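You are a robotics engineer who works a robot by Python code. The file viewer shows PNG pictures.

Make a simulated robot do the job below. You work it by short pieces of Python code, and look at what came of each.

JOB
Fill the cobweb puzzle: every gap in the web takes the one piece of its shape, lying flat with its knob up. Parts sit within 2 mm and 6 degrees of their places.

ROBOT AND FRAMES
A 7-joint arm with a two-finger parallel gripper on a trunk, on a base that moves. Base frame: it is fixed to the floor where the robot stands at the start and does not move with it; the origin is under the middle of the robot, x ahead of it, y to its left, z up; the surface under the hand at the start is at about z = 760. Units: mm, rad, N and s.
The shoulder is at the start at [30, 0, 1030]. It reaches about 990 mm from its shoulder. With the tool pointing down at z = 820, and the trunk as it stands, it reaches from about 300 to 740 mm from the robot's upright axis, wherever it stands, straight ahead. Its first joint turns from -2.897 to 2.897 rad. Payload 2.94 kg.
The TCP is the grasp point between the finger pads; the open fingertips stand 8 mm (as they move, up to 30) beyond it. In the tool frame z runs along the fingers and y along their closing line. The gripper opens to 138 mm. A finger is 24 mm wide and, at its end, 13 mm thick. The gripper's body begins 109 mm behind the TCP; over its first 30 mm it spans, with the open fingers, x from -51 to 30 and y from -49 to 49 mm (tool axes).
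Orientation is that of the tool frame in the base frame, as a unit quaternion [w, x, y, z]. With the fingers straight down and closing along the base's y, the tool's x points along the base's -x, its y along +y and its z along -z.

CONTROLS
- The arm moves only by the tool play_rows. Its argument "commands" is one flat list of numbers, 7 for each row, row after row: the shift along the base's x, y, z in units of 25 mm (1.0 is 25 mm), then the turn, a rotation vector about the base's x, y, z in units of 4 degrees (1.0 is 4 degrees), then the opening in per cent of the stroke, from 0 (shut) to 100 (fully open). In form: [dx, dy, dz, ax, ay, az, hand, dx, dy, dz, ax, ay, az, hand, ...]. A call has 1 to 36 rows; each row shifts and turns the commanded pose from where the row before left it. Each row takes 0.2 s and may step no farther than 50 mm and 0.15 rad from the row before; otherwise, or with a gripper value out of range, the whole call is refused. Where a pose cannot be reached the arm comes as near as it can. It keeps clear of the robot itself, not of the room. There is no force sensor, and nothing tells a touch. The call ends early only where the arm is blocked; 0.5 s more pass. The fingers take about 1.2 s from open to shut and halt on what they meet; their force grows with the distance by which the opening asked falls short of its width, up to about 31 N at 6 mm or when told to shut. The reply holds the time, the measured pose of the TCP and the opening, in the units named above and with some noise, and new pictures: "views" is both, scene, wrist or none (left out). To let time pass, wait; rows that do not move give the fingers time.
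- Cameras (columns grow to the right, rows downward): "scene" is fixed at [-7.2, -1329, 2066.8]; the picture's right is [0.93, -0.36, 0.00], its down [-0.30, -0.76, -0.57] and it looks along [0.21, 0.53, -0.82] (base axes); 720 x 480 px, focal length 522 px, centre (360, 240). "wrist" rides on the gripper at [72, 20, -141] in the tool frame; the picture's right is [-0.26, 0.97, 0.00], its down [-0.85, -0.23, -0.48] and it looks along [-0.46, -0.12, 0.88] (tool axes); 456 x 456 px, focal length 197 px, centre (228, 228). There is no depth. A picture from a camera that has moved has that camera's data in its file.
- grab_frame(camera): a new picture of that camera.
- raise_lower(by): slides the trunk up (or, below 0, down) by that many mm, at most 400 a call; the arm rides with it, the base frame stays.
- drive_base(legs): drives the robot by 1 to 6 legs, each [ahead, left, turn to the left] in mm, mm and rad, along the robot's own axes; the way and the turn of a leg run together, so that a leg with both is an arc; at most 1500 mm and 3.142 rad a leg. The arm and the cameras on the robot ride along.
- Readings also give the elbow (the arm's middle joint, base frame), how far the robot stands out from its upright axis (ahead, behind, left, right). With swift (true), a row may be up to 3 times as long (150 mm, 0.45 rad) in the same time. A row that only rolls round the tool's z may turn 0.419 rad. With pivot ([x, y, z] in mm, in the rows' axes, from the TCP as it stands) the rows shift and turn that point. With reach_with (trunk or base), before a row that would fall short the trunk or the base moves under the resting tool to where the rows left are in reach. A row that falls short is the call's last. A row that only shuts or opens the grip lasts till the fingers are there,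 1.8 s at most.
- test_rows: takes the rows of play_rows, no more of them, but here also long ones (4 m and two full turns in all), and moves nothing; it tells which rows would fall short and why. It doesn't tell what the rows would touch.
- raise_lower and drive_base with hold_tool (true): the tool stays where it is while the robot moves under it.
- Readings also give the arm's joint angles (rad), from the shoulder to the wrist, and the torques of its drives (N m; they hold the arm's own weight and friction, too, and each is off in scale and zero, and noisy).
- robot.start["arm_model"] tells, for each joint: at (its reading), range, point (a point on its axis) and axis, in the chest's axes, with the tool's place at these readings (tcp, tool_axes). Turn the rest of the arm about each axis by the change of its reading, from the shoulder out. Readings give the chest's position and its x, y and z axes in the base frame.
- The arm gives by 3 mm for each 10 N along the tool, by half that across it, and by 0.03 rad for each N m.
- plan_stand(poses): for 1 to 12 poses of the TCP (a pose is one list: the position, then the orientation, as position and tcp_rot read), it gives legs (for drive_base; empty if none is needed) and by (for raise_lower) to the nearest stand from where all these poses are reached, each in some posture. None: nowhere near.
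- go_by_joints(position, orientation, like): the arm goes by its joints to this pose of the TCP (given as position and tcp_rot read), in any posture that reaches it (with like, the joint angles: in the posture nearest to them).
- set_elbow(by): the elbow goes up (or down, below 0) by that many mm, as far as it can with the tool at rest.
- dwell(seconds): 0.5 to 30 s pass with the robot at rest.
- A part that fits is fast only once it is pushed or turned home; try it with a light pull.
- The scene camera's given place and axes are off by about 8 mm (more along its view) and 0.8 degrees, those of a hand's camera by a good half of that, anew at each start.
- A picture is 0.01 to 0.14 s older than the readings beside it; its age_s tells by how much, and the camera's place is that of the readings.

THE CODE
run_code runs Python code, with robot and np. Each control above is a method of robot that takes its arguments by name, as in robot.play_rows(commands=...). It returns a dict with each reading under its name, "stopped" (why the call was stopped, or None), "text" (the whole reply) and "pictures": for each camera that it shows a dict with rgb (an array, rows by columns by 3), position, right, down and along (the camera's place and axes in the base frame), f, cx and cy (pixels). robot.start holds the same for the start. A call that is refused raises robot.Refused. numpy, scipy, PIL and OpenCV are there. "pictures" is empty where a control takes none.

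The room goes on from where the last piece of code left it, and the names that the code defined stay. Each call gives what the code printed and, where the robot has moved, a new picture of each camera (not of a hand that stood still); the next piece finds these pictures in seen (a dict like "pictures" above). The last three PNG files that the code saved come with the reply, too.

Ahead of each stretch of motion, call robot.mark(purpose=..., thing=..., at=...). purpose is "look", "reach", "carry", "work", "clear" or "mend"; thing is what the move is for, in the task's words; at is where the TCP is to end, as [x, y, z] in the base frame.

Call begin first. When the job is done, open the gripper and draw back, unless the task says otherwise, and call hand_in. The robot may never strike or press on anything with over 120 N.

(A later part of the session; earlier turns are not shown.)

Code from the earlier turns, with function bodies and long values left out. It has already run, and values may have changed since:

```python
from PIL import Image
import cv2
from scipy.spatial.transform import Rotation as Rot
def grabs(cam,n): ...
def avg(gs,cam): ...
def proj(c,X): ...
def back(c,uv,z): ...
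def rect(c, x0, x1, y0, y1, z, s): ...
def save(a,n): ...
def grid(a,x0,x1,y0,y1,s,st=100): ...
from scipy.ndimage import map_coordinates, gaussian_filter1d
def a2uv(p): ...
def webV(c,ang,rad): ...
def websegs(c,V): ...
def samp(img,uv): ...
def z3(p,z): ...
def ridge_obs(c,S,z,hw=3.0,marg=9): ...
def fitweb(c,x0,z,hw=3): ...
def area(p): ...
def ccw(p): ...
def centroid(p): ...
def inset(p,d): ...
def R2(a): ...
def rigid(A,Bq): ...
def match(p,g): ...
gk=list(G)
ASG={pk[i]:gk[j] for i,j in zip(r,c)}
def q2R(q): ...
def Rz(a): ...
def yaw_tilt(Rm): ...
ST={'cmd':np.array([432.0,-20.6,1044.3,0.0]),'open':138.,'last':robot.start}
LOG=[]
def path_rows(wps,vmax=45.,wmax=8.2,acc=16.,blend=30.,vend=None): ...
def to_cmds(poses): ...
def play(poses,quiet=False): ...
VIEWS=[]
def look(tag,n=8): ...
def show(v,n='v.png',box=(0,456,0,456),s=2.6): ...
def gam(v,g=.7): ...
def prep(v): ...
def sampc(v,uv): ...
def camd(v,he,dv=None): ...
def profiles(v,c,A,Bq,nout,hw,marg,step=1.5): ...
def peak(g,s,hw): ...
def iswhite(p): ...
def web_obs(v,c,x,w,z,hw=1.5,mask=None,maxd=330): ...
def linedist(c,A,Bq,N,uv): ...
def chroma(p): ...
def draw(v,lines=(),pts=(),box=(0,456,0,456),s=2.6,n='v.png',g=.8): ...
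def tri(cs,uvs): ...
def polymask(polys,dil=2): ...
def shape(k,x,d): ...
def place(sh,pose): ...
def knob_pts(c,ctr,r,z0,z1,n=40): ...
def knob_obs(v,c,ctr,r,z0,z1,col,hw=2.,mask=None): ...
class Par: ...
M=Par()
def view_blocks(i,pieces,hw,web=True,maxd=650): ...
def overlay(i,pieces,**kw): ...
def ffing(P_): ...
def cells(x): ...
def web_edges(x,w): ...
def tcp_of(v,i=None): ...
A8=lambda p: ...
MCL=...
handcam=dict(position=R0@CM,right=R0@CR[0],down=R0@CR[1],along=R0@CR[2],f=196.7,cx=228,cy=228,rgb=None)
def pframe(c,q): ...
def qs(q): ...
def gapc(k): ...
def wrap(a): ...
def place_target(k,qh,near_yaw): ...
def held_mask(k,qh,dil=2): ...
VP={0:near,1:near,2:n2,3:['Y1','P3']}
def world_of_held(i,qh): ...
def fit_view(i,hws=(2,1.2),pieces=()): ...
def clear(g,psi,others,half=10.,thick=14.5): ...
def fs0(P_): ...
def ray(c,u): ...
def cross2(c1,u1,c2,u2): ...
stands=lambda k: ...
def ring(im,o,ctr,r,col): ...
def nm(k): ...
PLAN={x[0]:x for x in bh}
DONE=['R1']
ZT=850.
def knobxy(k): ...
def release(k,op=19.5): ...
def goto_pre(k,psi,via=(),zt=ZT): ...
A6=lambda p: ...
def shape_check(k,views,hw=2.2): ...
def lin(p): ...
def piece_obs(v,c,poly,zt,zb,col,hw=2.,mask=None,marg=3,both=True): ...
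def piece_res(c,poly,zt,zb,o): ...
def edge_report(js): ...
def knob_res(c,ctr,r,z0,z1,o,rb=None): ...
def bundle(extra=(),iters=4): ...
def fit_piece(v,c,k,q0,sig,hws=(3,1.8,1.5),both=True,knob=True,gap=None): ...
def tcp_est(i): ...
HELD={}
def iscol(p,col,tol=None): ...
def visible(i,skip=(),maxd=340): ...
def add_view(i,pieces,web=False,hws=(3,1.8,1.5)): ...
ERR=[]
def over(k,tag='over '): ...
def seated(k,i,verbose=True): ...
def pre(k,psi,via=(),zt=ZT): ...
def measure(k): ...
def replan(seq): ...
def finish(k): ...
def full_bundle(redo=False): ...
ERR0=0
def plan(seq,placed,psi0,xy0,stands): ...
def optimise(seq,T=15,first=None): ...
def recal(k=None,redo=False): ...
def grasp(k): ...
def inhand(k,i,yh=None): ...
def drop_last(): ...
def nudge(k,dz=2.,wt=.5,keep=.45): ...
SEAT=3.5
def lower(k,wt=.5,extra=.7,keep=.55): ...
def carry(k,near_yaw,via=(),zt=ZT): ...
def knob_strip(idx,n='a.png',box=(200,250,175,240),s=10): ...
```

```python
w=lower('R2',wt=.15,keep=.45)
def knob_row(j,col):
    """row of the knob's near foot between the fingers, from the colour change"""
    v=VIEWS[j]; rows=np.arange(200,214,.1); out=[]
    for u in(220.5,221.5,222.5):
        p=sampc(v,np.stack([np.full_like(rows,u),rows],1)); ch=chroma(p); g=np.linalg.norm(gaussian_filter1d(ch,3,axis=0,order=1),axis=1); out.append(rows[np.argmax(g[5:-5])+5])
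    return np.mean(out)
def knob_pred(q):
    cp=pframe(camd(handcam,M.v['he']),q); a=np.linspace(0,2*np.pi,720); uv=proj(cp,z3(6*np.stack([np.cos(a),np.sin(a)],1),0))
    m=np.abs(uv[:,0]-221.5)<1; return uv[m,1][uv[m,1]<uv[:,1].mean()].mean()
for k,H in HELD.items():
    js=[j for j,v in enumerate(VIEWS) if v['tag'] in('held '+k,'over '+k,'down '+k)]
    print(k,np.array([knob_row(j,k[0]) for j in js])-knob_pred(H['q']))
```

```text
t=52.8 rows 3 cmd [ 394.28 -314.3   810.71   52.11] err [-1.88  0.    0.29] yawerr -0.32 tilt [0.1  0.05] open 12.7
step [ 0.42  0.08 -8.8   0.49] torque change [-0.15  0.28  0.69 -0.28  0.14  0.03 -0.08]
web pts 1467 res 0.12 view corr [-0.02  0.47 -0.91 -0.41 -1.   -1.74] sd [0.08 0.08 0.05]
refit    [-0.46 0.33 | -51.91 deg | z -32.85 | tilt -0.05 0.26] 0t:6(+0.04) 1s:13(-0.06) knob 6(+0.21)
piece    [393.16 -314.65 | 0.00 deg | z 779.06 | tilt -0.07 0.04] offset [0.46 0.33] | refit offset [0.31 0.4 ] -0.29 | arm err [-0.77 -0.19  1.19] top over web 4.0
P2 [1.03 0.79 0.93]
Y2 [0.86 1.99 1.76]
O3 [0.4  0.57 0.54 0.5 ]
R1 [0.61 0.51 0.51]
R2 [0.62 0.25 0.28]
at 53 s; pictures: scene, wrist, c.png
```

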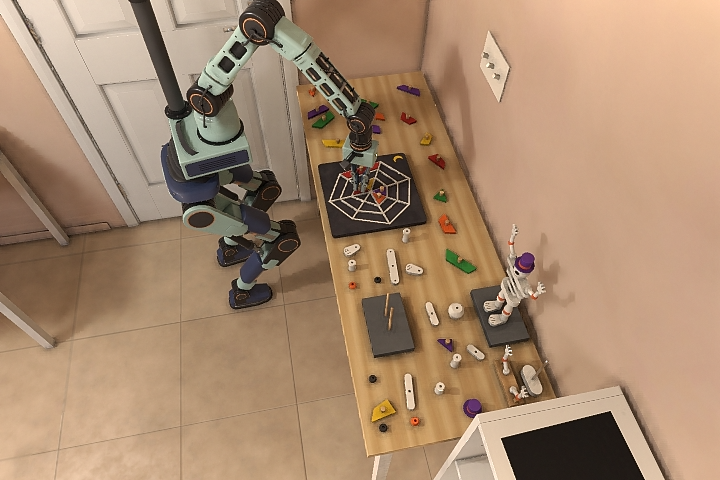

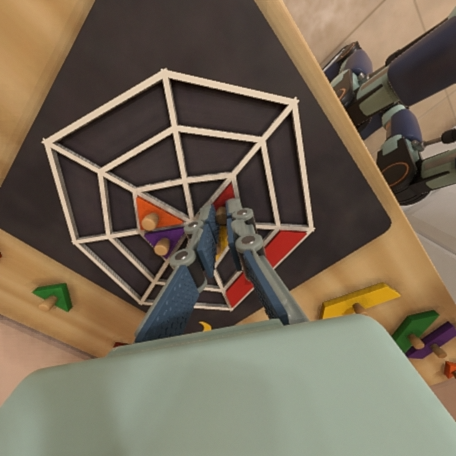

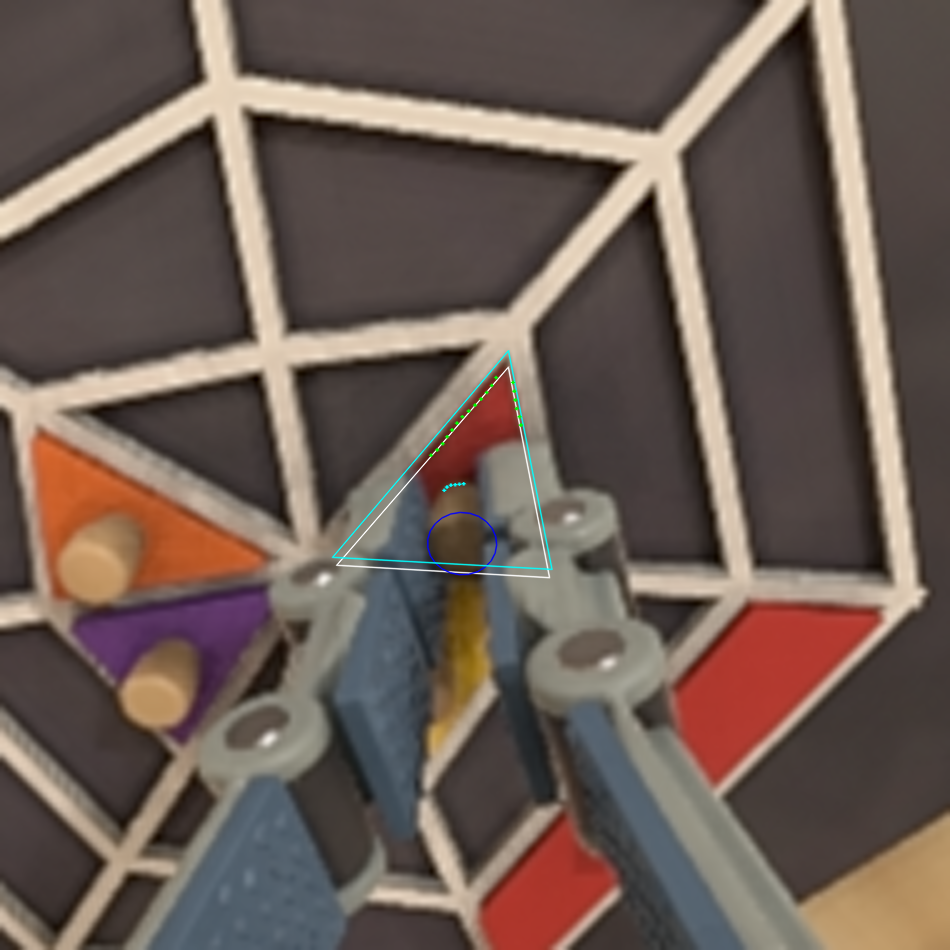

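```python
_sc=shape_check
def shape_check(k,views,hw=2.2):
    p=_sc(k,views,hw); Gc=cells(M.v['web']); sc=sorted((m[0],g,m[1]) for g in gk if g not in [ASG[d] for d in DONE] for m in match(p,inset(Gc[g],M.v['d'][0]))[:2])
    SHAPE[k]=sc[0][1]==ASG[k] and sc[0][0]<1.1 and abs(wrap(np.degrees(sc[0][2]+M.v['p'+k][2])))<3; return p
SHAPE={}
def measure(k):
    i=len(VIEWS)-1; old=M.v['p'+k].copy(); vis=visible(i)
    add_view(i,vis,hws=(3.5,2.5,1.8,1.5)); print('moved by',M.v['p'+k]-old,'view',M.v['v%d'%i],vis)
    shape_check(k,[j for j in VP if k in VP[j] and j>0]); overlay(i,vis,box=(110,340,100,300),s=4,n='p.png')
def fetch(k,via=(),via2=(),zt=ZT):
    pre(k,PLAN[k][1],via,zt); assert SHAPE[k],'shape'
    grasp(k); w=carry(k,PLAN[k][2],via2,zt)
    print('knob foot',np.array([knob_row(j,k[0]) for j in(HELD[k]['i'],len(VIEWS)-1)])-knob_pred(HELD[k]['q']),'joints',ST['last']['joint angles']); seated(DONE[-1],len(VIEWS)-1)
finish('R2'); recal(); fetch('P1')
```

```text
he [ 4.55 -0.41 -3.82  3.32  0.62  4.49 -0.99] zw [775.07] zt [767.93] w [2.03] d [2.68] bw [0.36] bp [0.19] kr [6.3] kb [5.09] kh [16.15] 
sd he [0.11 0.37 0.71 0.41 0.38 0.47 0.65] rms view [0.47 0.44 0.56 1.13 1.12 1.19]
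t=56.9 rows 13 cmd [386.73 100.13 846.    50.  ] err [-1.43 -0.83  1.6 ] yawerr -0.20 tilt [-0.1   0.21] open 27.4
moved by [ 0.  0. -0.] view [-0.15 -0.45  0.21  0.92  0.26  0.85] ['Y1', 'G1', 'P1', 'O1', 'P3', 'O2']
P1 planned (6, 2) turn -77.9 edge pts [ 79 378  75 285] best [(0.21, (6, 2), -77.9), (3.49, (1, 1), 169.5), (4.21, (4, 2), 13.5)]
t=58.8 rows 5 cmd [387.09 100.34 799.93  50.  ] err [-1.39  1.16  1.27] yawerr -0.20 tilt [-0.1   0.21] open 13.1
expected [-0.20 -0.41 | 28.28 deg | z -32.88 | tilt -0.12 -0.04] ['Y1', 'G1', 'O1', 'P3', 'O2']
in hand  [-0.08 0.37 | 27.56 deg | z -32.89 | tilt -0.13 -0.04] sd [0.13 0.13] 0.23 0s:17(-0.01) 1t:25(-0.08) 3t:6(-0.27) knob 6(+0.09) 1(-0.06)
clearance 51.1
t=62.5 rows 17 cmd [ 324.48 -363.63  819.56  -27.56] err [-1.38 -0.17  0.94] yawerr -0.32 tilt [-0.08  0.14] open 13.1
web pts 774 res 0.10 view corr [ 0.24  1.62  0.4  -0.86  0.08  0.63] sd [0.09 0.12 0.11]
refit    [-0.18 0.02 | 28.04 deg | z -32.88 | tilt -0.12 -0.05] 0s:17(-0.04) 1t:25(+0.07) 2t:1(+0.15) 3t:6(+0.15) knob 5(+0.03) 1(+0.09)
piece    [322.88 -363.74 | -0.45 deg | z 788.31 | tilt -0.34 0.23] offset [-0.92 -0.18] | refit offset [-1.18 -0.43] 0.03 | arm err [-1.59 -0.35  1.63] top over web 13.2
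knob foot [0.04 0.27] joints [0.672, 0.524, -0.271, 1.89, 0.19, 0.752, -0.562]
R2 off [0.33 0.04] turn -0.3 dz 0.4 (1.0) tilt [-0.48 -0.12] 0s:23(-0.07) 1t:24(-0.06) 2t:11(+0.01) knob 16(+0.12) 7(-0.01)
at 63 s; pictures: scene, wrist, p.png, a.png, b.png
```

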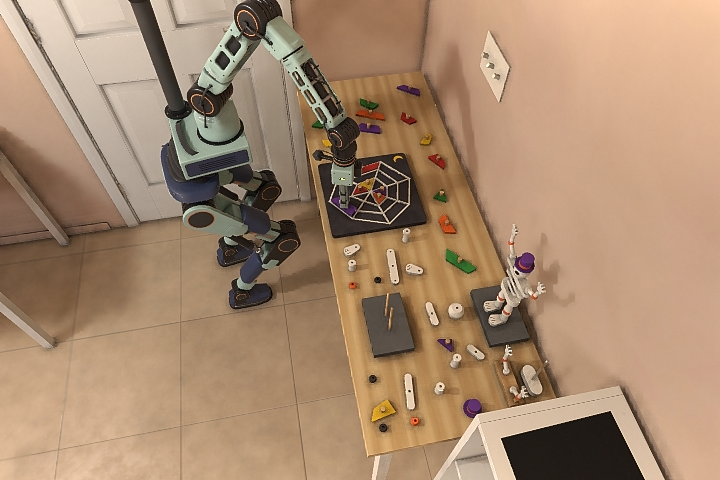

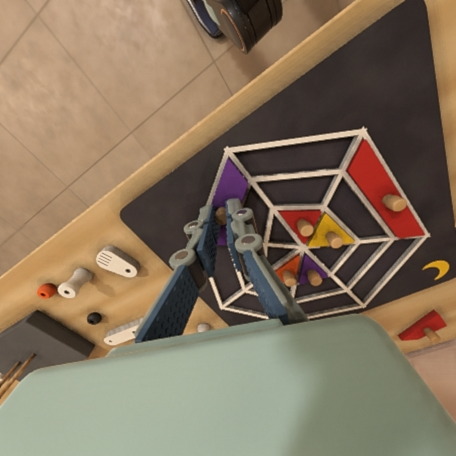

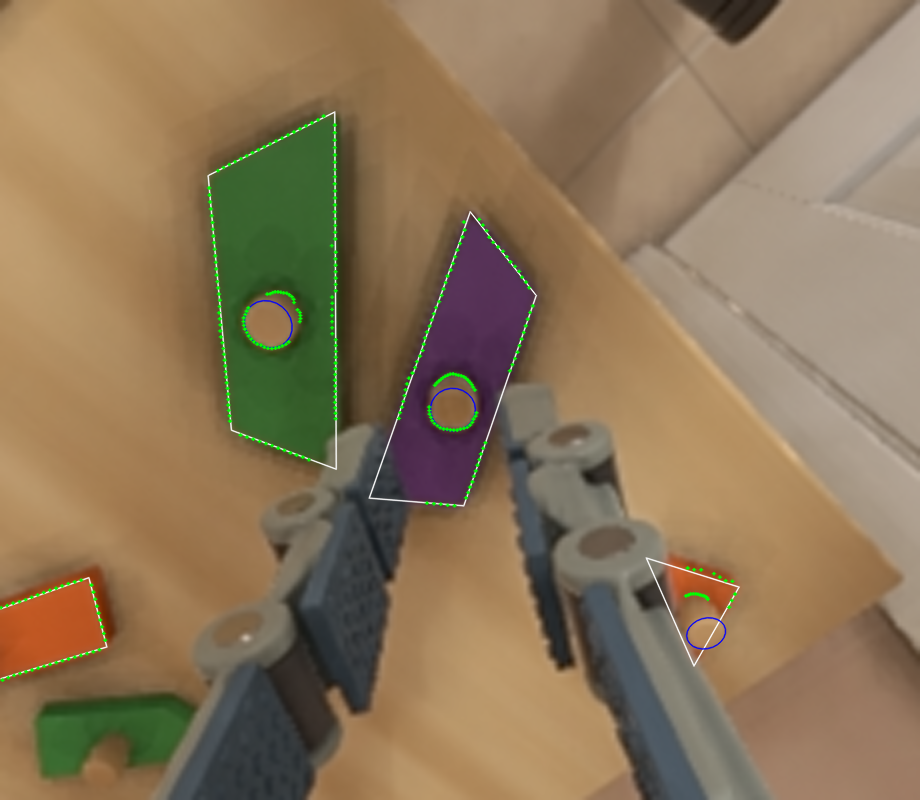

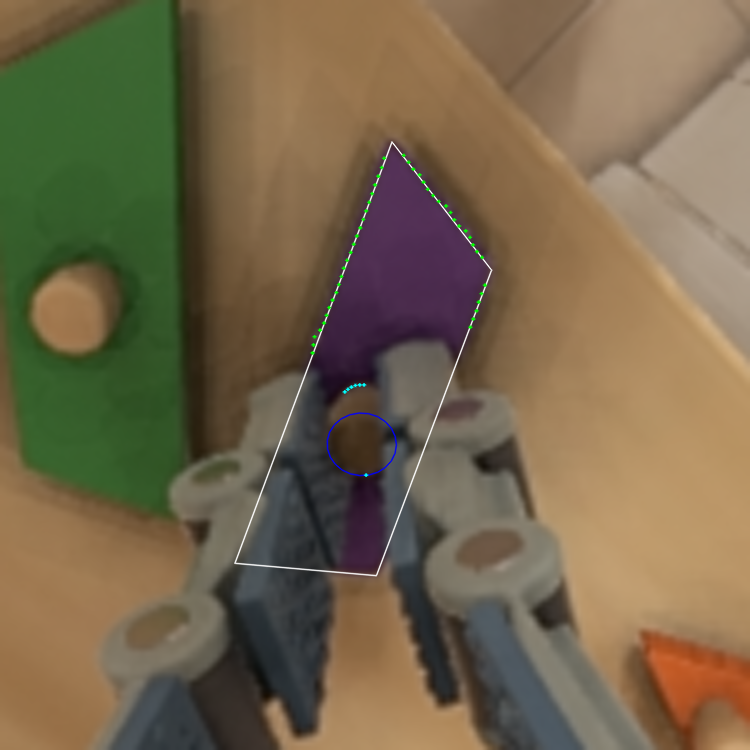

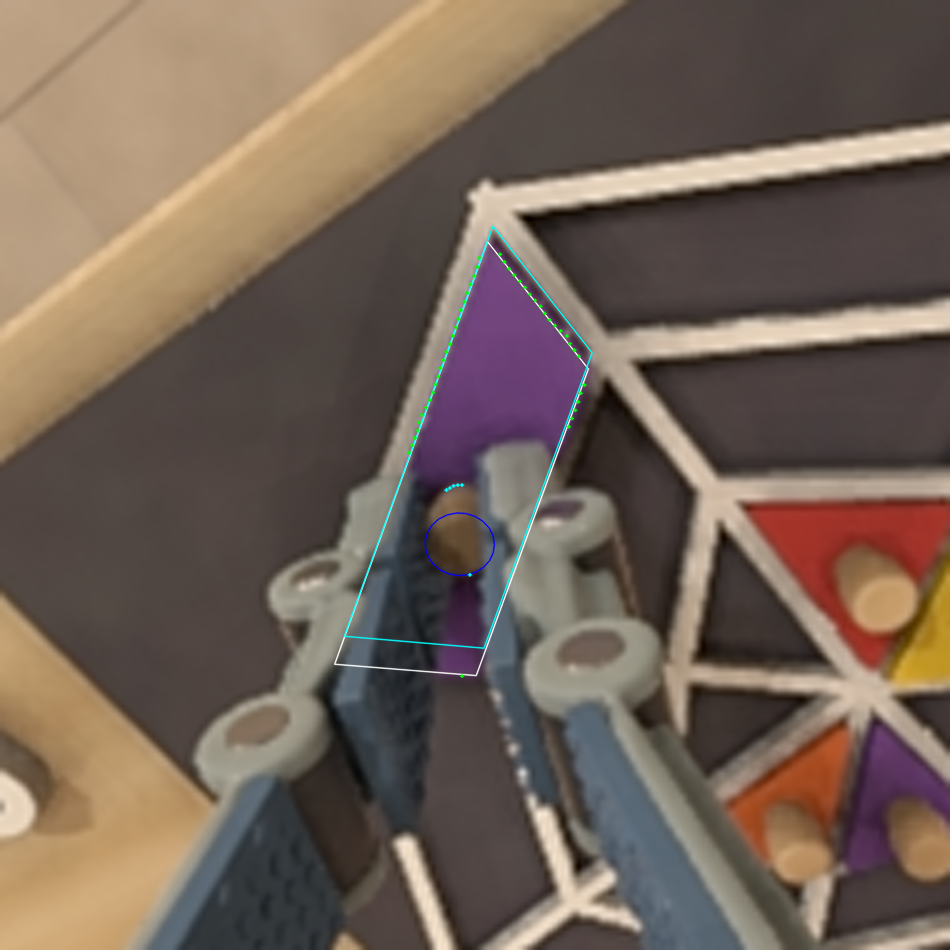

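```python
w=lower('P1',wt=.75,keep=.45)
```

```text
t=63.4 rows 3 cmd [ 325.11 -363.29  810.75  -27.47] err [-0.91 -0.01  2.55] yawerr -0.41 tilt [-0.11  0.03] open 13.1
step [ 0.63  0.34 -8.82  0.09] torque change [-1.56  2.71  1.1   1.93  0.25  0.53  0.04]
web pts 827 res 0.09 view corr [ 0.63  0.75 -0.23  0.48  1.26 -0.46] sd [0.08 0.11 0.1 ]
refit    [-0.26 -0.23 | 27.38 deg | z -32.87 | tilt -0.11 -0.01] 0s:17(-0.08) 1t:25(+0.08) 3t:6(+0.27) knob 5(+0.13) 1(+0.30)
piece    [323.66 -363.60 | -0.46 deg | z 780.99 | tilt -0.37 0.13] offset [-0.14 -0.04] | refit offset [-0.58 -0.48] -0.64 | arm err [-1.49 -0.54  3.14] top over web 5.9
at 63 s; pictures: scene, wrist, c.png
```

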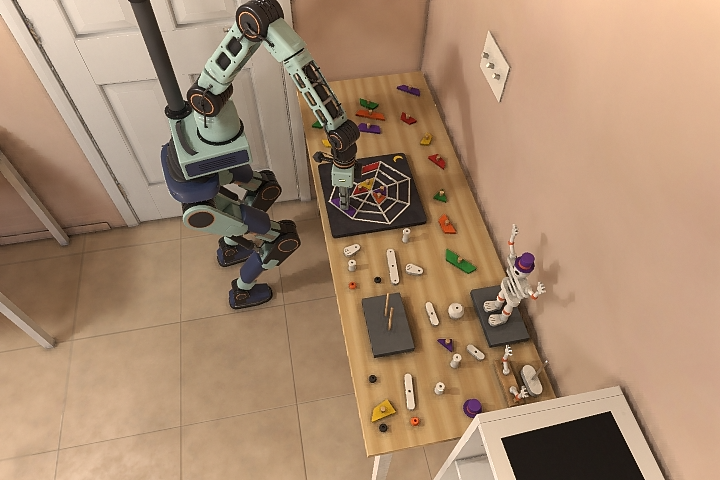

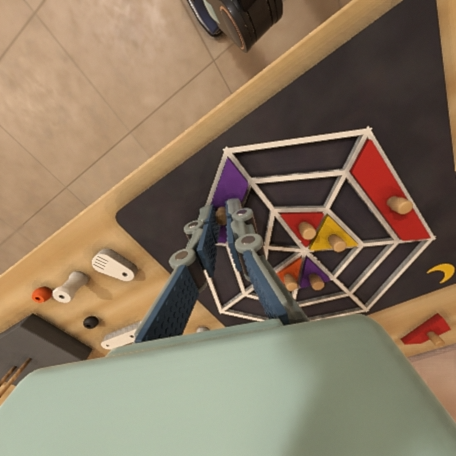

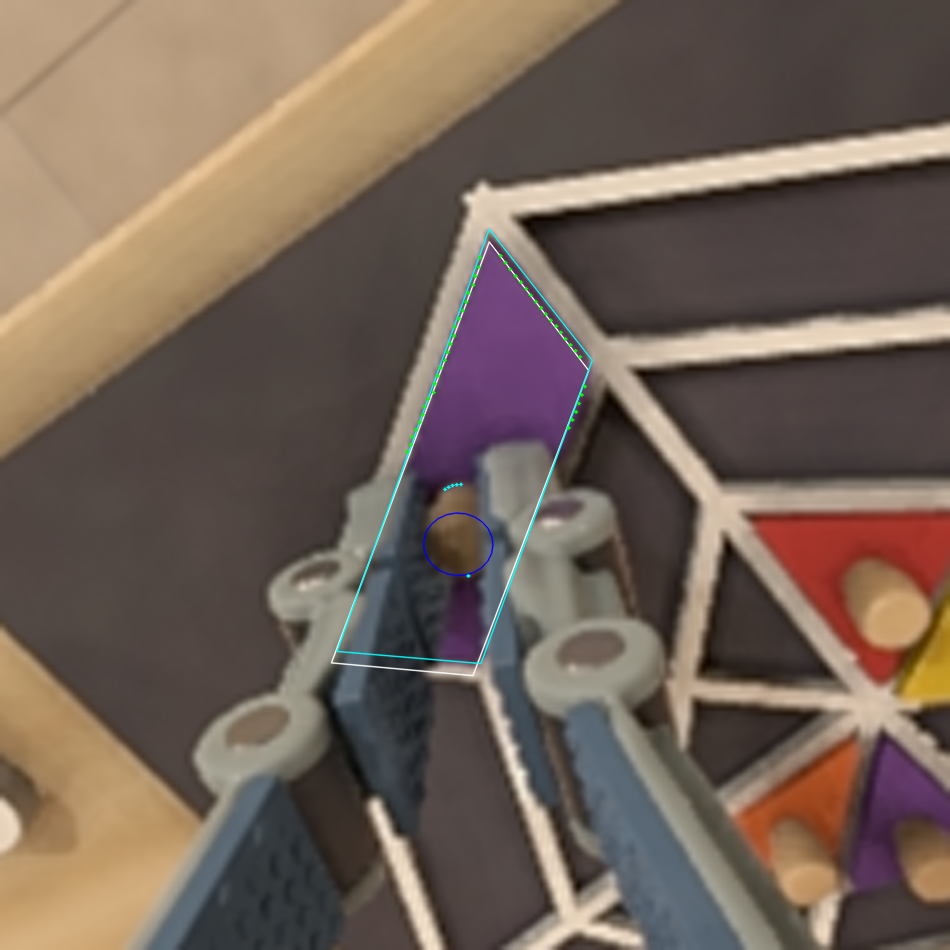

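```python
i=len(VIEWS)-1; k='P1'
knob_strip([HELD[k]['i'],i-1,i],box=(195,255,150,255),s=9)
for j in(i-1,i):
    v=VIEWS[j]; v['mask']=MCL
    q2,sd,info=fit_piece(v,camd(handcam,M.v['he']),k,HELD[k]['q'],[.6,.4,.02,1.,.02,.06]); print(qs(q2),qs(sd),info); v['mask']=v['mask0']
    w=world_of_held(j,q2); print(qs(w),w[:2]-gapc(k))
print([l[1]['joint torques'] for l in LOG[-2:]],[l[1]['opening'] for l in LOG[-2:]])
def jac(r):
    am=robot.start['arm_model']; T=np.eye(4); ax=[];pt=[]
    for a0,p,a,q in zip(am['at'],am['point'],am['axis'],r['joint angles']):
        p=np.array(p);a=np.array(a); ax.append(T[:3,:3]@a); pt.append(T[:3,:3]@p+T[:3,3])
        Rj=Rot.from_rotvec(a*(q-a0)).as_matrix(); Tj=np.eye(4); Tj[:3,:3]=Rj; Tj[:3,3]=p-Rj@p; T=T@Tj
    tip=T[:3,:3]@(np.array(am['tcp'])+[0,0,-38])+T[:3,3]
    return np.array([np.cross(a,(tip-p)/1000) for a,p in zip(ax,pt)]),np.array(ax)
def force(r0,r1):
    J,A=jac(r1); return -np.linalg.lstsq(J,np.array(r1['joint torques'])-r0['joint torques'],rcond=None)[0]
for n in range(1,len(LOG)):
    if 808<LOG[n][0][2]<813 and LOG[n-1][0][2]>815: print(LOG[n][0],'force on hand',force(LOG[n-1][1],LOG[n][1]))
```

```text
[-0.36 0.04 | 28.06 deg | z -32.29 | tilt 0.32 -0.01] [0.20 0.16 | 0.28 deg | z 0.59 | tilt 1.00 0.97] 0s:17(-0.04) 1t:25(+0.05) 2t:1(+0.04) 3t:6(+0.10) knob 5(+0.09) 1(-0.03)
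[322.47 -363.89 | 0.05 deg | z 788.91 | tilt 0.07 0.04] [-1.32 -0.33]
[-0.32 0.01 | 27.63 deg | z -32.72 | tilt 0.36 2.31] [0.25 0.20 | 0.40 deg | z 0.72 | tilt 1.03 1.09] 0s:17(-0.04) 1s:25(+0.11) 2t:1(-0.00) 3t:6(+0.04) knob 5(+0.19)
[323.27 -363.80 | -0.39 deg | z 781.16 | tilt 1.17 1.97] [-0.52 -0.24]
[[-0.03, -14.54, -1.85, -6.46, 0.0, -0.04, 0.11], [-1.59, -11.83, -0.75, -4.53, 0.25, 0.49, 0.15]] [13.1, 13.1]
[ 429.63 -237.44  810.7     2.06] force on hand [0.41 0.17 0.94]
[ 458.09 -343.85  810.09   32.8 ] force on hand [-1.14  0.76  4.12]
[ 426.22 -300.88  811.51   44.25] force on hand [-0.84  0.7   1.2 ]
[ 439.5  -365.35  810.58 -106.99] force on hand [ 0.36 -0.66 -1.21]
[ 394.28 -314.3   810.71   52.11] force on hand [-0.97 -0.26  0.7 ]
[ 325.11 -363.29  810.75  -27.47] force on hand [-0.97 -2.35  5.39]
at 63 s; pictures: a.png
```

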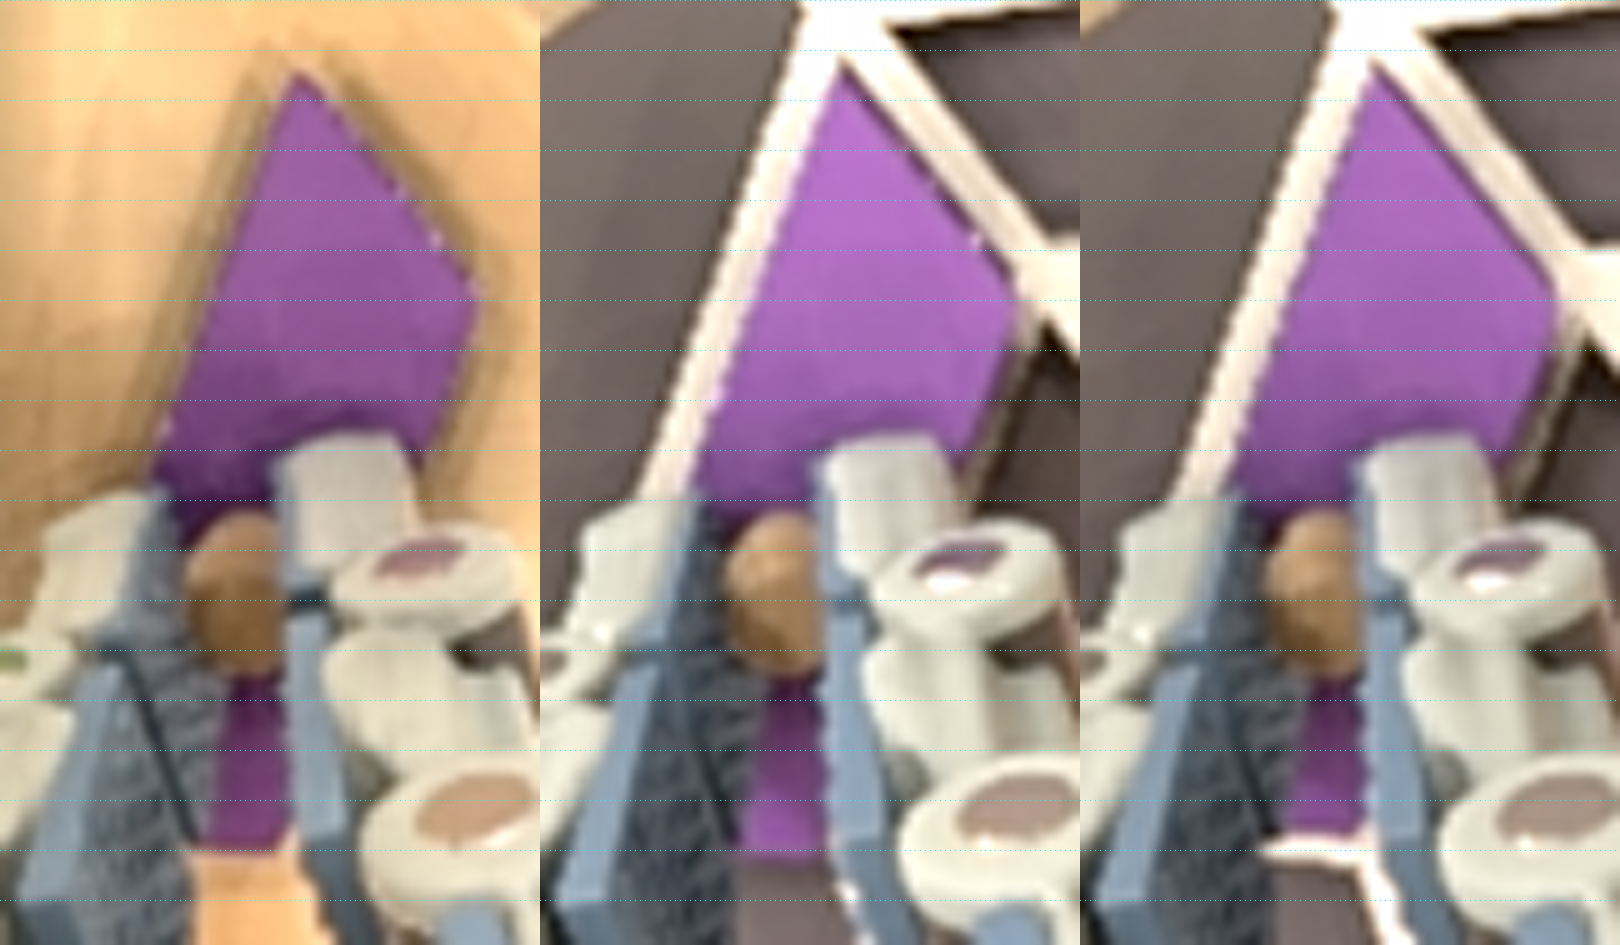

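```python
import matplotlib; 
```

```text
Traceback (most recent call last):
  File "code48", line 2, in <module>
    import matplotlib;
    ^^^^^^^^^^^^^^^^^
ModuleNotFoundError: No module named 'matplotlib'
at 63 s; pictures: none, as the robot has not moved
```

```python
def rimview(j,k,n='a.png',s=11,z=None,half=58):
    v=VIEWS[j]; c=camd(v,M.v['he'],M.v['v%d'%j]); g=gapc(k); zw=M.v['zw'][0] if z is None else z; Bx=(g[0]-half,g[0]+half,g[1]-half,g[1]+half)
    im=np.ascontiguousarray(np.clip(255*(np.clip(rect(c,*Bx,zw,s),0,255)/255)**.75,0,255).astype(np.uint8)); T=lambda p:np.round(np.stack([(Bx[3]-p[:,1])*s,(Bx[1]-p[:,0])*s],1)*16).astype(np.int32)
    Gc=cells(M.v['web'])
    for d,col in((2.03,(0,255,255)),(-2.03,(0,255,0))): cv2.polylines(im,[T(inset(Gc[ASG[k]],d))],True,col,1,cv2.LINE_AA,4)
    p=c['position']; cv2.drawMarker(im,tuple(int(x) for x in T(p[None,:2])[0]//16),(255,0,0),cv2.MARKER_CROSS,14,2)
    Image.fromarray(im).save(n); return c
c=rimview(i,'P1'); rimview(i-1,'P1','b.png')
P_=cells(M.v['web'])[ASG['P1']]; print(P_,c['position']); ss=np.arange(-4,6.1,.5); print('      ',ss)
for e,ts in((0,(.3,.6)),(1,(.15,.25,.35,.45)),(3,(.75,.85))):
    a,b=P_[e],P_[(e+1)%4]; d=(b-a)/np.linalg.norm(b-a); n=np.array([-d[1],d[0]])
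    for t in ts:
        X=a+t*(b-a)+ss[:,None]*n; pr=np.mean([sampc(VIEWS[i],proj(c,z3(X+o*d,M.v['zw'][0]))) for o in(-2,-1,0,1,2)],0); print(e,t,'G',pr[:,1].round().astype(int),'\n      B',pr[:,2].round().astype(int))
```

```text
[[ 321.29 -324.72]
 [ 286.41 -322.55]
 [ 330.13 -412.49]
 [ 357.24 -388.81]] [ 271.05 -306.62  958.31]
       [-4.  -3.5 -3.  -2.5 -2.  -1.5 -1.  -0.5  0.   0.5  1.   1.5  2.   2.5  3.   3.5  4.   4.5  5.   5.5  6. ]
0 0.3 G [ 32  30  42  73 109 130 131 128 127 129 127 110  76  47  38  44  51  51  50  50  49] 
      B [ 30  26  35  63  97 115 116 112 111 115 117 106  82  65  68  85  99 103 104 104 103]
0 0.6 G [ 28  28  44  79 113 130 131 126 126 129 127 108  74  44  37  45  53  53  52  51  51] 
      B [ 25  23  37  68 100 115 114 109 110 114 116 104  80  63  68  88 103 107 107 107 107]
1 0.15 G [ 44  44  61  99 140 159 159 154 149 144 139 122  89  60  49  50  51  50  49  49  50] 
      B [ 38  36  52  87 125 143 142 137 132 130 129 121 100  85  87  97 103 105 104 104 104]
1 0.25 G [ 39  37  50  82 125 153 157 152 147 142 137 125  96  66  50  48  49  49  49  48  48] 
      B [ 34  31  42  72 111 137 140 135 130 127 127 122 105  88  85  92  99 101 101 101 101]
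1 0.35 G [ 38  41  59  94 131 150 151 147 142 136 130 117  93  66  50  44  43  43  42  42  42] 
      B [ 33  34  50  83 117 134 134 129 125 122 120 115 101  85  80  83  87  89  89  89  89]
1 0.45 G [ 36  37  50  82 121 145 149 144 139 136 132 117  91  64  47  38  35  35  35  34  34] 
      B [ 32  31  43  72 108 130 132 126 123 122 122 115  97  81  72  70  72  73  73  72  72]
3 0.75 G [15 12 15 25 39 46 44 37 33 30 27 29 33 38 38 38 40 43 47 51 53] 
      B [12  8 10 20 33 40 38 33 32 35 41 49 61 70 73 74 75 77 79 81 82]
3 0.85 G [12 10 14 26 41 48 43 32 25 23 27 35 43 46 45 44 43 42 42 43 44] 
      B [ 9  6  9 20 34 41 38 30 29 35 49 66 81 90 92 92 92 92 92 93 94]
at 63 s; pictures: a.png, b.png
```

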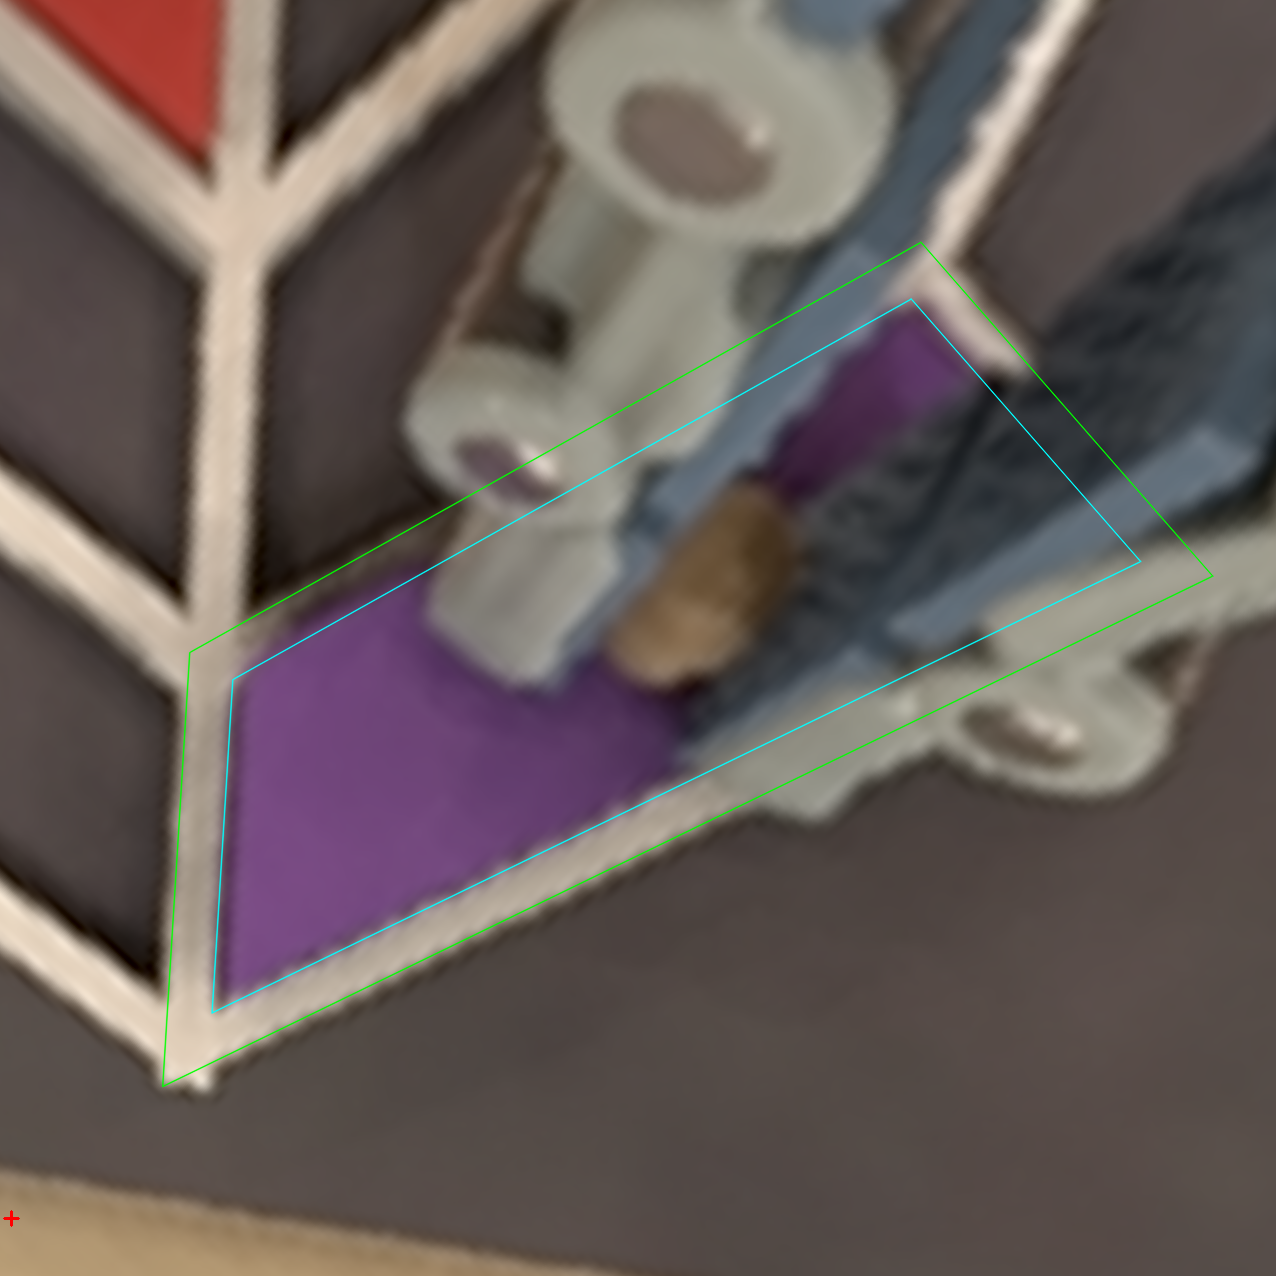

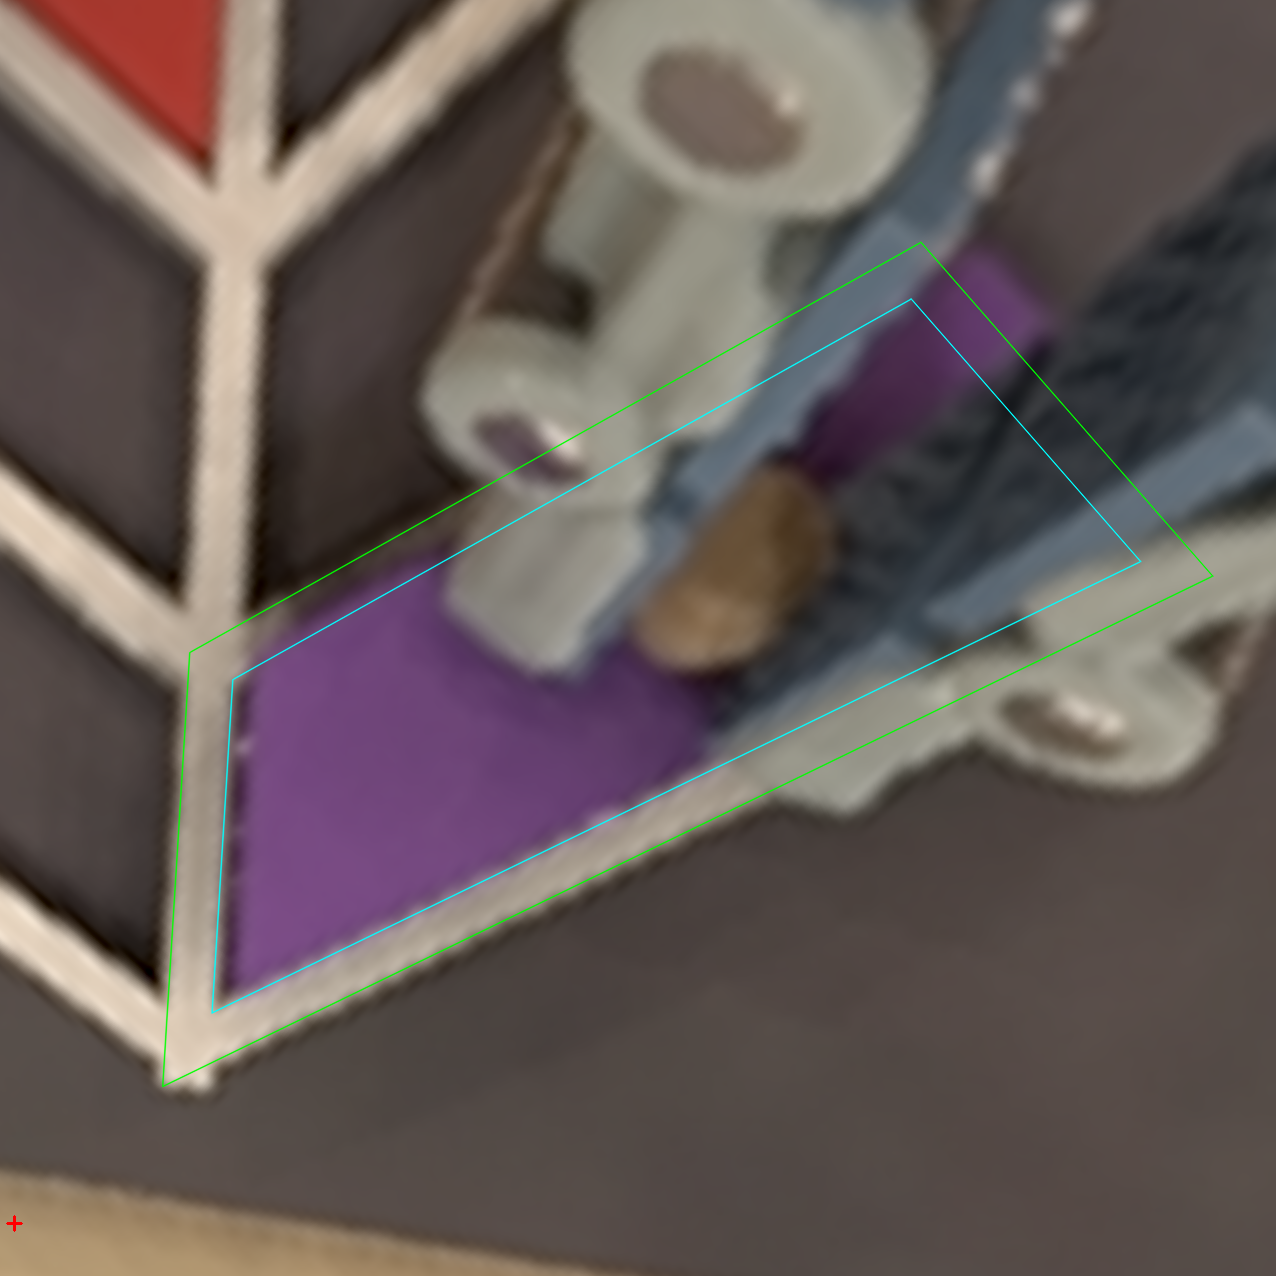

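```python
def slide(k,d,dz=0.,dyaw=0.):
    c0=ST['cmd'].copy(); tg=c0+np.r_[d,dz,dyaw]; robot.mark(purpose='mend',thing=nm(k),at=[float(x) for x in tg[:3]])
    r=play([np.r_[tg,0]]); print('force',force(HOV[k],r)); return over(k,'down ')
HOV={'P1':LOG[-2][1]}
w=slide('P1',[1.0,.55]); knob_strip([len(VIEWS)-3,len(VIEWS)-2,len(VIEWS)-1],box=(195,255,150,255),s=7)
```

```text
t=63.8 rows 1 cmd [ 326.11 -362.74  810.75  -27.47] err [-1.81 -0.56  2.55] yawerr -0.41 tilt [-0.22  0.06] open 13.1
force [-3.64 -1.86  8.51]
web pts 837 res 0.09 view corr [ 0.44  0.76 -0.33  0.35  0.14 -0.36] sd [0.08 0.11 0.1 ]
refit    [-0.25 -0.22 | 27.36 deg | z -32.87 | tilt -0.12 -0.01] 0s:17(-0.10) 1t:25(+0.09) 3t:6(+0.25) knob 5(+0.17) 1(+0.26)
piece    [323.68 -363.63 | -0.43 deg | z 780.97 | tilt -0.46 0.13] offset [-0.12 -0.07] | refit offset [-0.54 -0.52] -0.63 | arm err [-2.47 -1.07  3.11] top over web 5.9
at 64 s; pictures: scene, wrist, c.png, a.png
```

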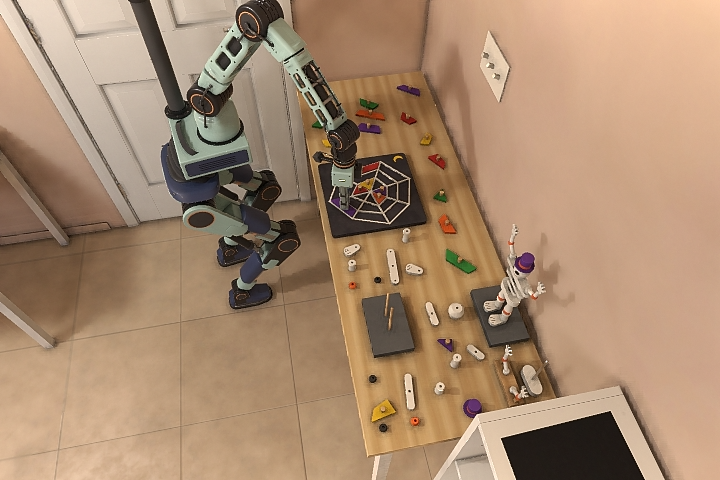

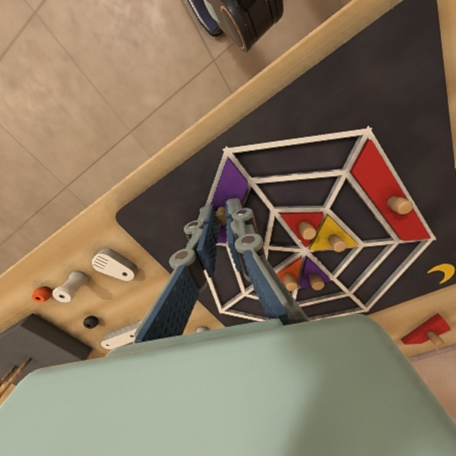

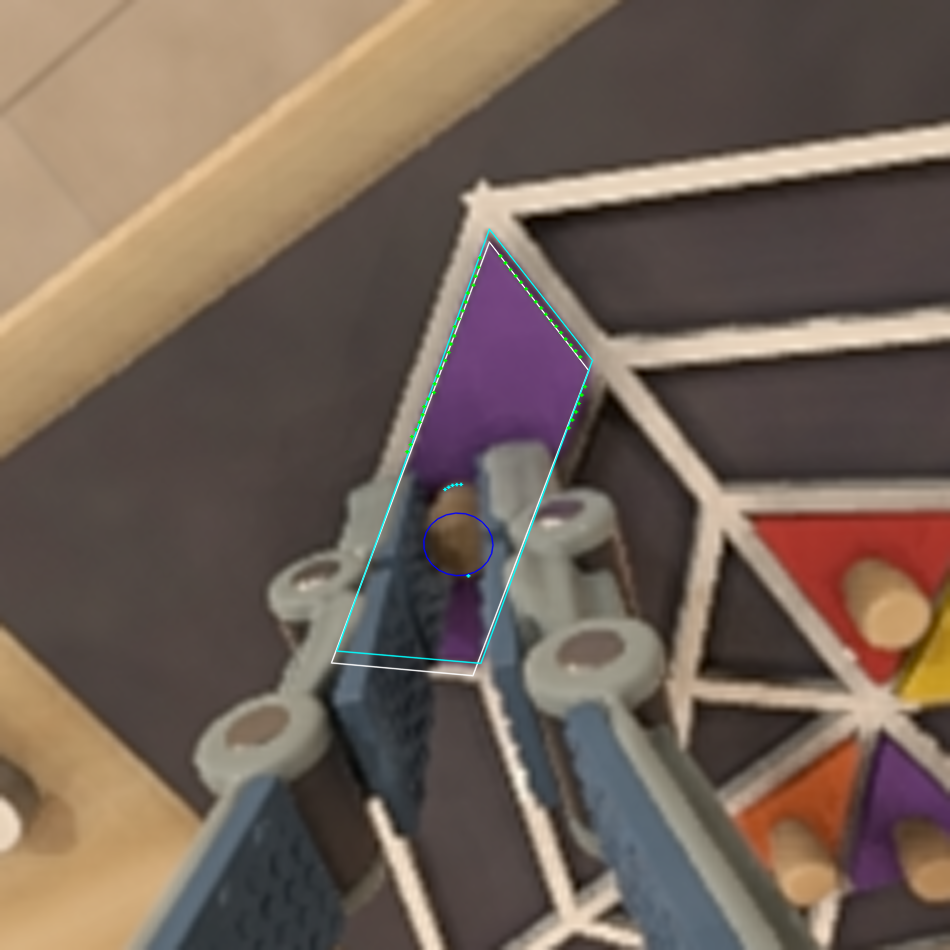

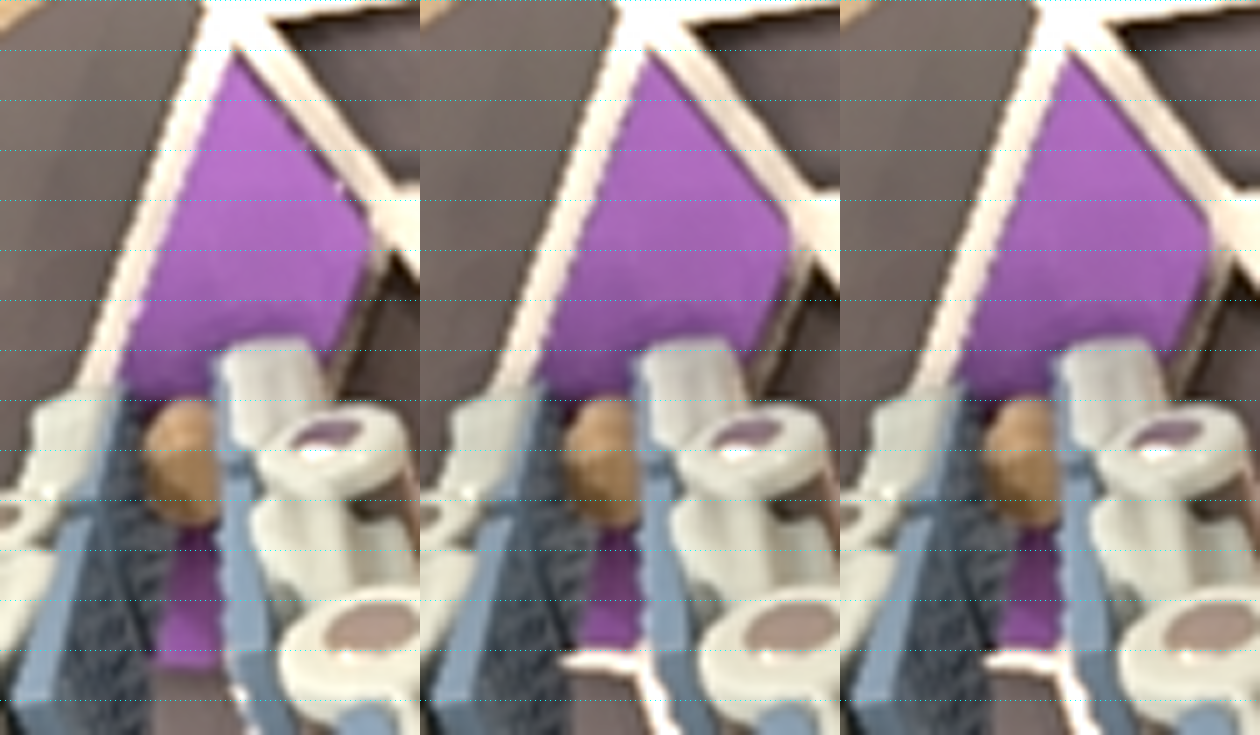

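```python
w=slide('P1',[-.6,-.25],dz=3.8)
def rim_profiles(j,k,spec):
    c=camd(VIEWS[j],M.v['he'],M.v['v%d'%j]); P_=cells(M.v['web'])[ASG[k]]; ss=np.arange(-3,6.1,.5); print('        ',ss)
    for e,ts in spec:
        a,b=P_[e],P_[(e+1)%len(P_)]; d=(b-a)/np.linalg.norm(b-a); n=np.array([-d[1],d[0]])
        for t in ts:
            X=a+t*(b-a)+ss[:,None]*n; pr=np.mean([sampc(VIEWS[j],proj(c,z3(X+o*d,M.v['zw'][0]))) for o in(-2,-1,0,1,2)],0); print(e,t,'G',pr[:,1].round().astype(int),'\n      B',pr[:,2].round().astype(int))
rim_profiles(len(VIEWS)-1,'P1',((0,(.4,)),(1,(.15,.35)),(3,(.85,))))
knob_strip([len(VIEWS)-4,len(VIEWS)-2,len(VIEWS)-1],box=(195,255,150,255),s=7)
```

```text
t=64.4 rows 1 cmd [ 325.51 -362.99  814.55  -27.47] err [-1.21 -0.21  0.15] yawerr -0.44 tilt [-0.17  0.28] open 13.1
force [-0.91 -1.25 -0.11]
web pts 847 res 0.10 view corr [ 1.43 -0.05  1.17  1.23  1.04  0.09] sd [0.08 0.11 0.1 ]
refit    [-0.29 -0.33 | 27.16 deg | z -32.87 | tilt -0.11 -0.00] 0s:17(-0.12) 1t:25(+0.08) 3t:6(+0.28) knob 5(+0.15) 1(+0.27)
piece    [323.91 -362.83 | -0.52 deg | z 781.83 | tilt -0.33 0.26] offset [0.11 0.73] | refit offset [-0.4   0.22] -0.92 | arm err [-1.57 -0.09  0.18] top over web 6.8
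         [-3.  -2.5 -2.  -1.5 -1.  -0.5  0.   0.5  1.   1.5  2.   2.5  3.   3.5  4.   4.5  5.   5.5  6. ]
0 0.4 G [ 41  71 106 127 131 129 127 115  88  54  36  39  48  52  52  51  50  50  50] 
      B [ 35  62  94 113 116 114 114 108  89  66  61  75  93 103 106 106 106 106 106]
1 0.15 G [ 60  98 141 163 161 154 151 151 151 136  98  58  40  43  52  54  51  49  49] 
      B [ 50  85 126 146 143 135 133 134 138 128 100  72  68  84 101 107 106 105 105]
1 0.35 G [ 58  94 132 152 152 146 143 144 145 135 104  69  49  45  45  44  43  42  42] 
      B [ 49  83 118 136 135 129 126 128 132 128 106  82  74  80  88  90  90  89  89]
3 0.85 G [10 15 23 29 29 26 27 32 40 45 45 44 43 43 43 43 44 45 46] 
      B [ 6 10 19 26 30 35 44 58 74 86 91 92 92 92 92 93 94 95 96]
at 64 s; pictures: scene, wrist, c.png, a.png
```

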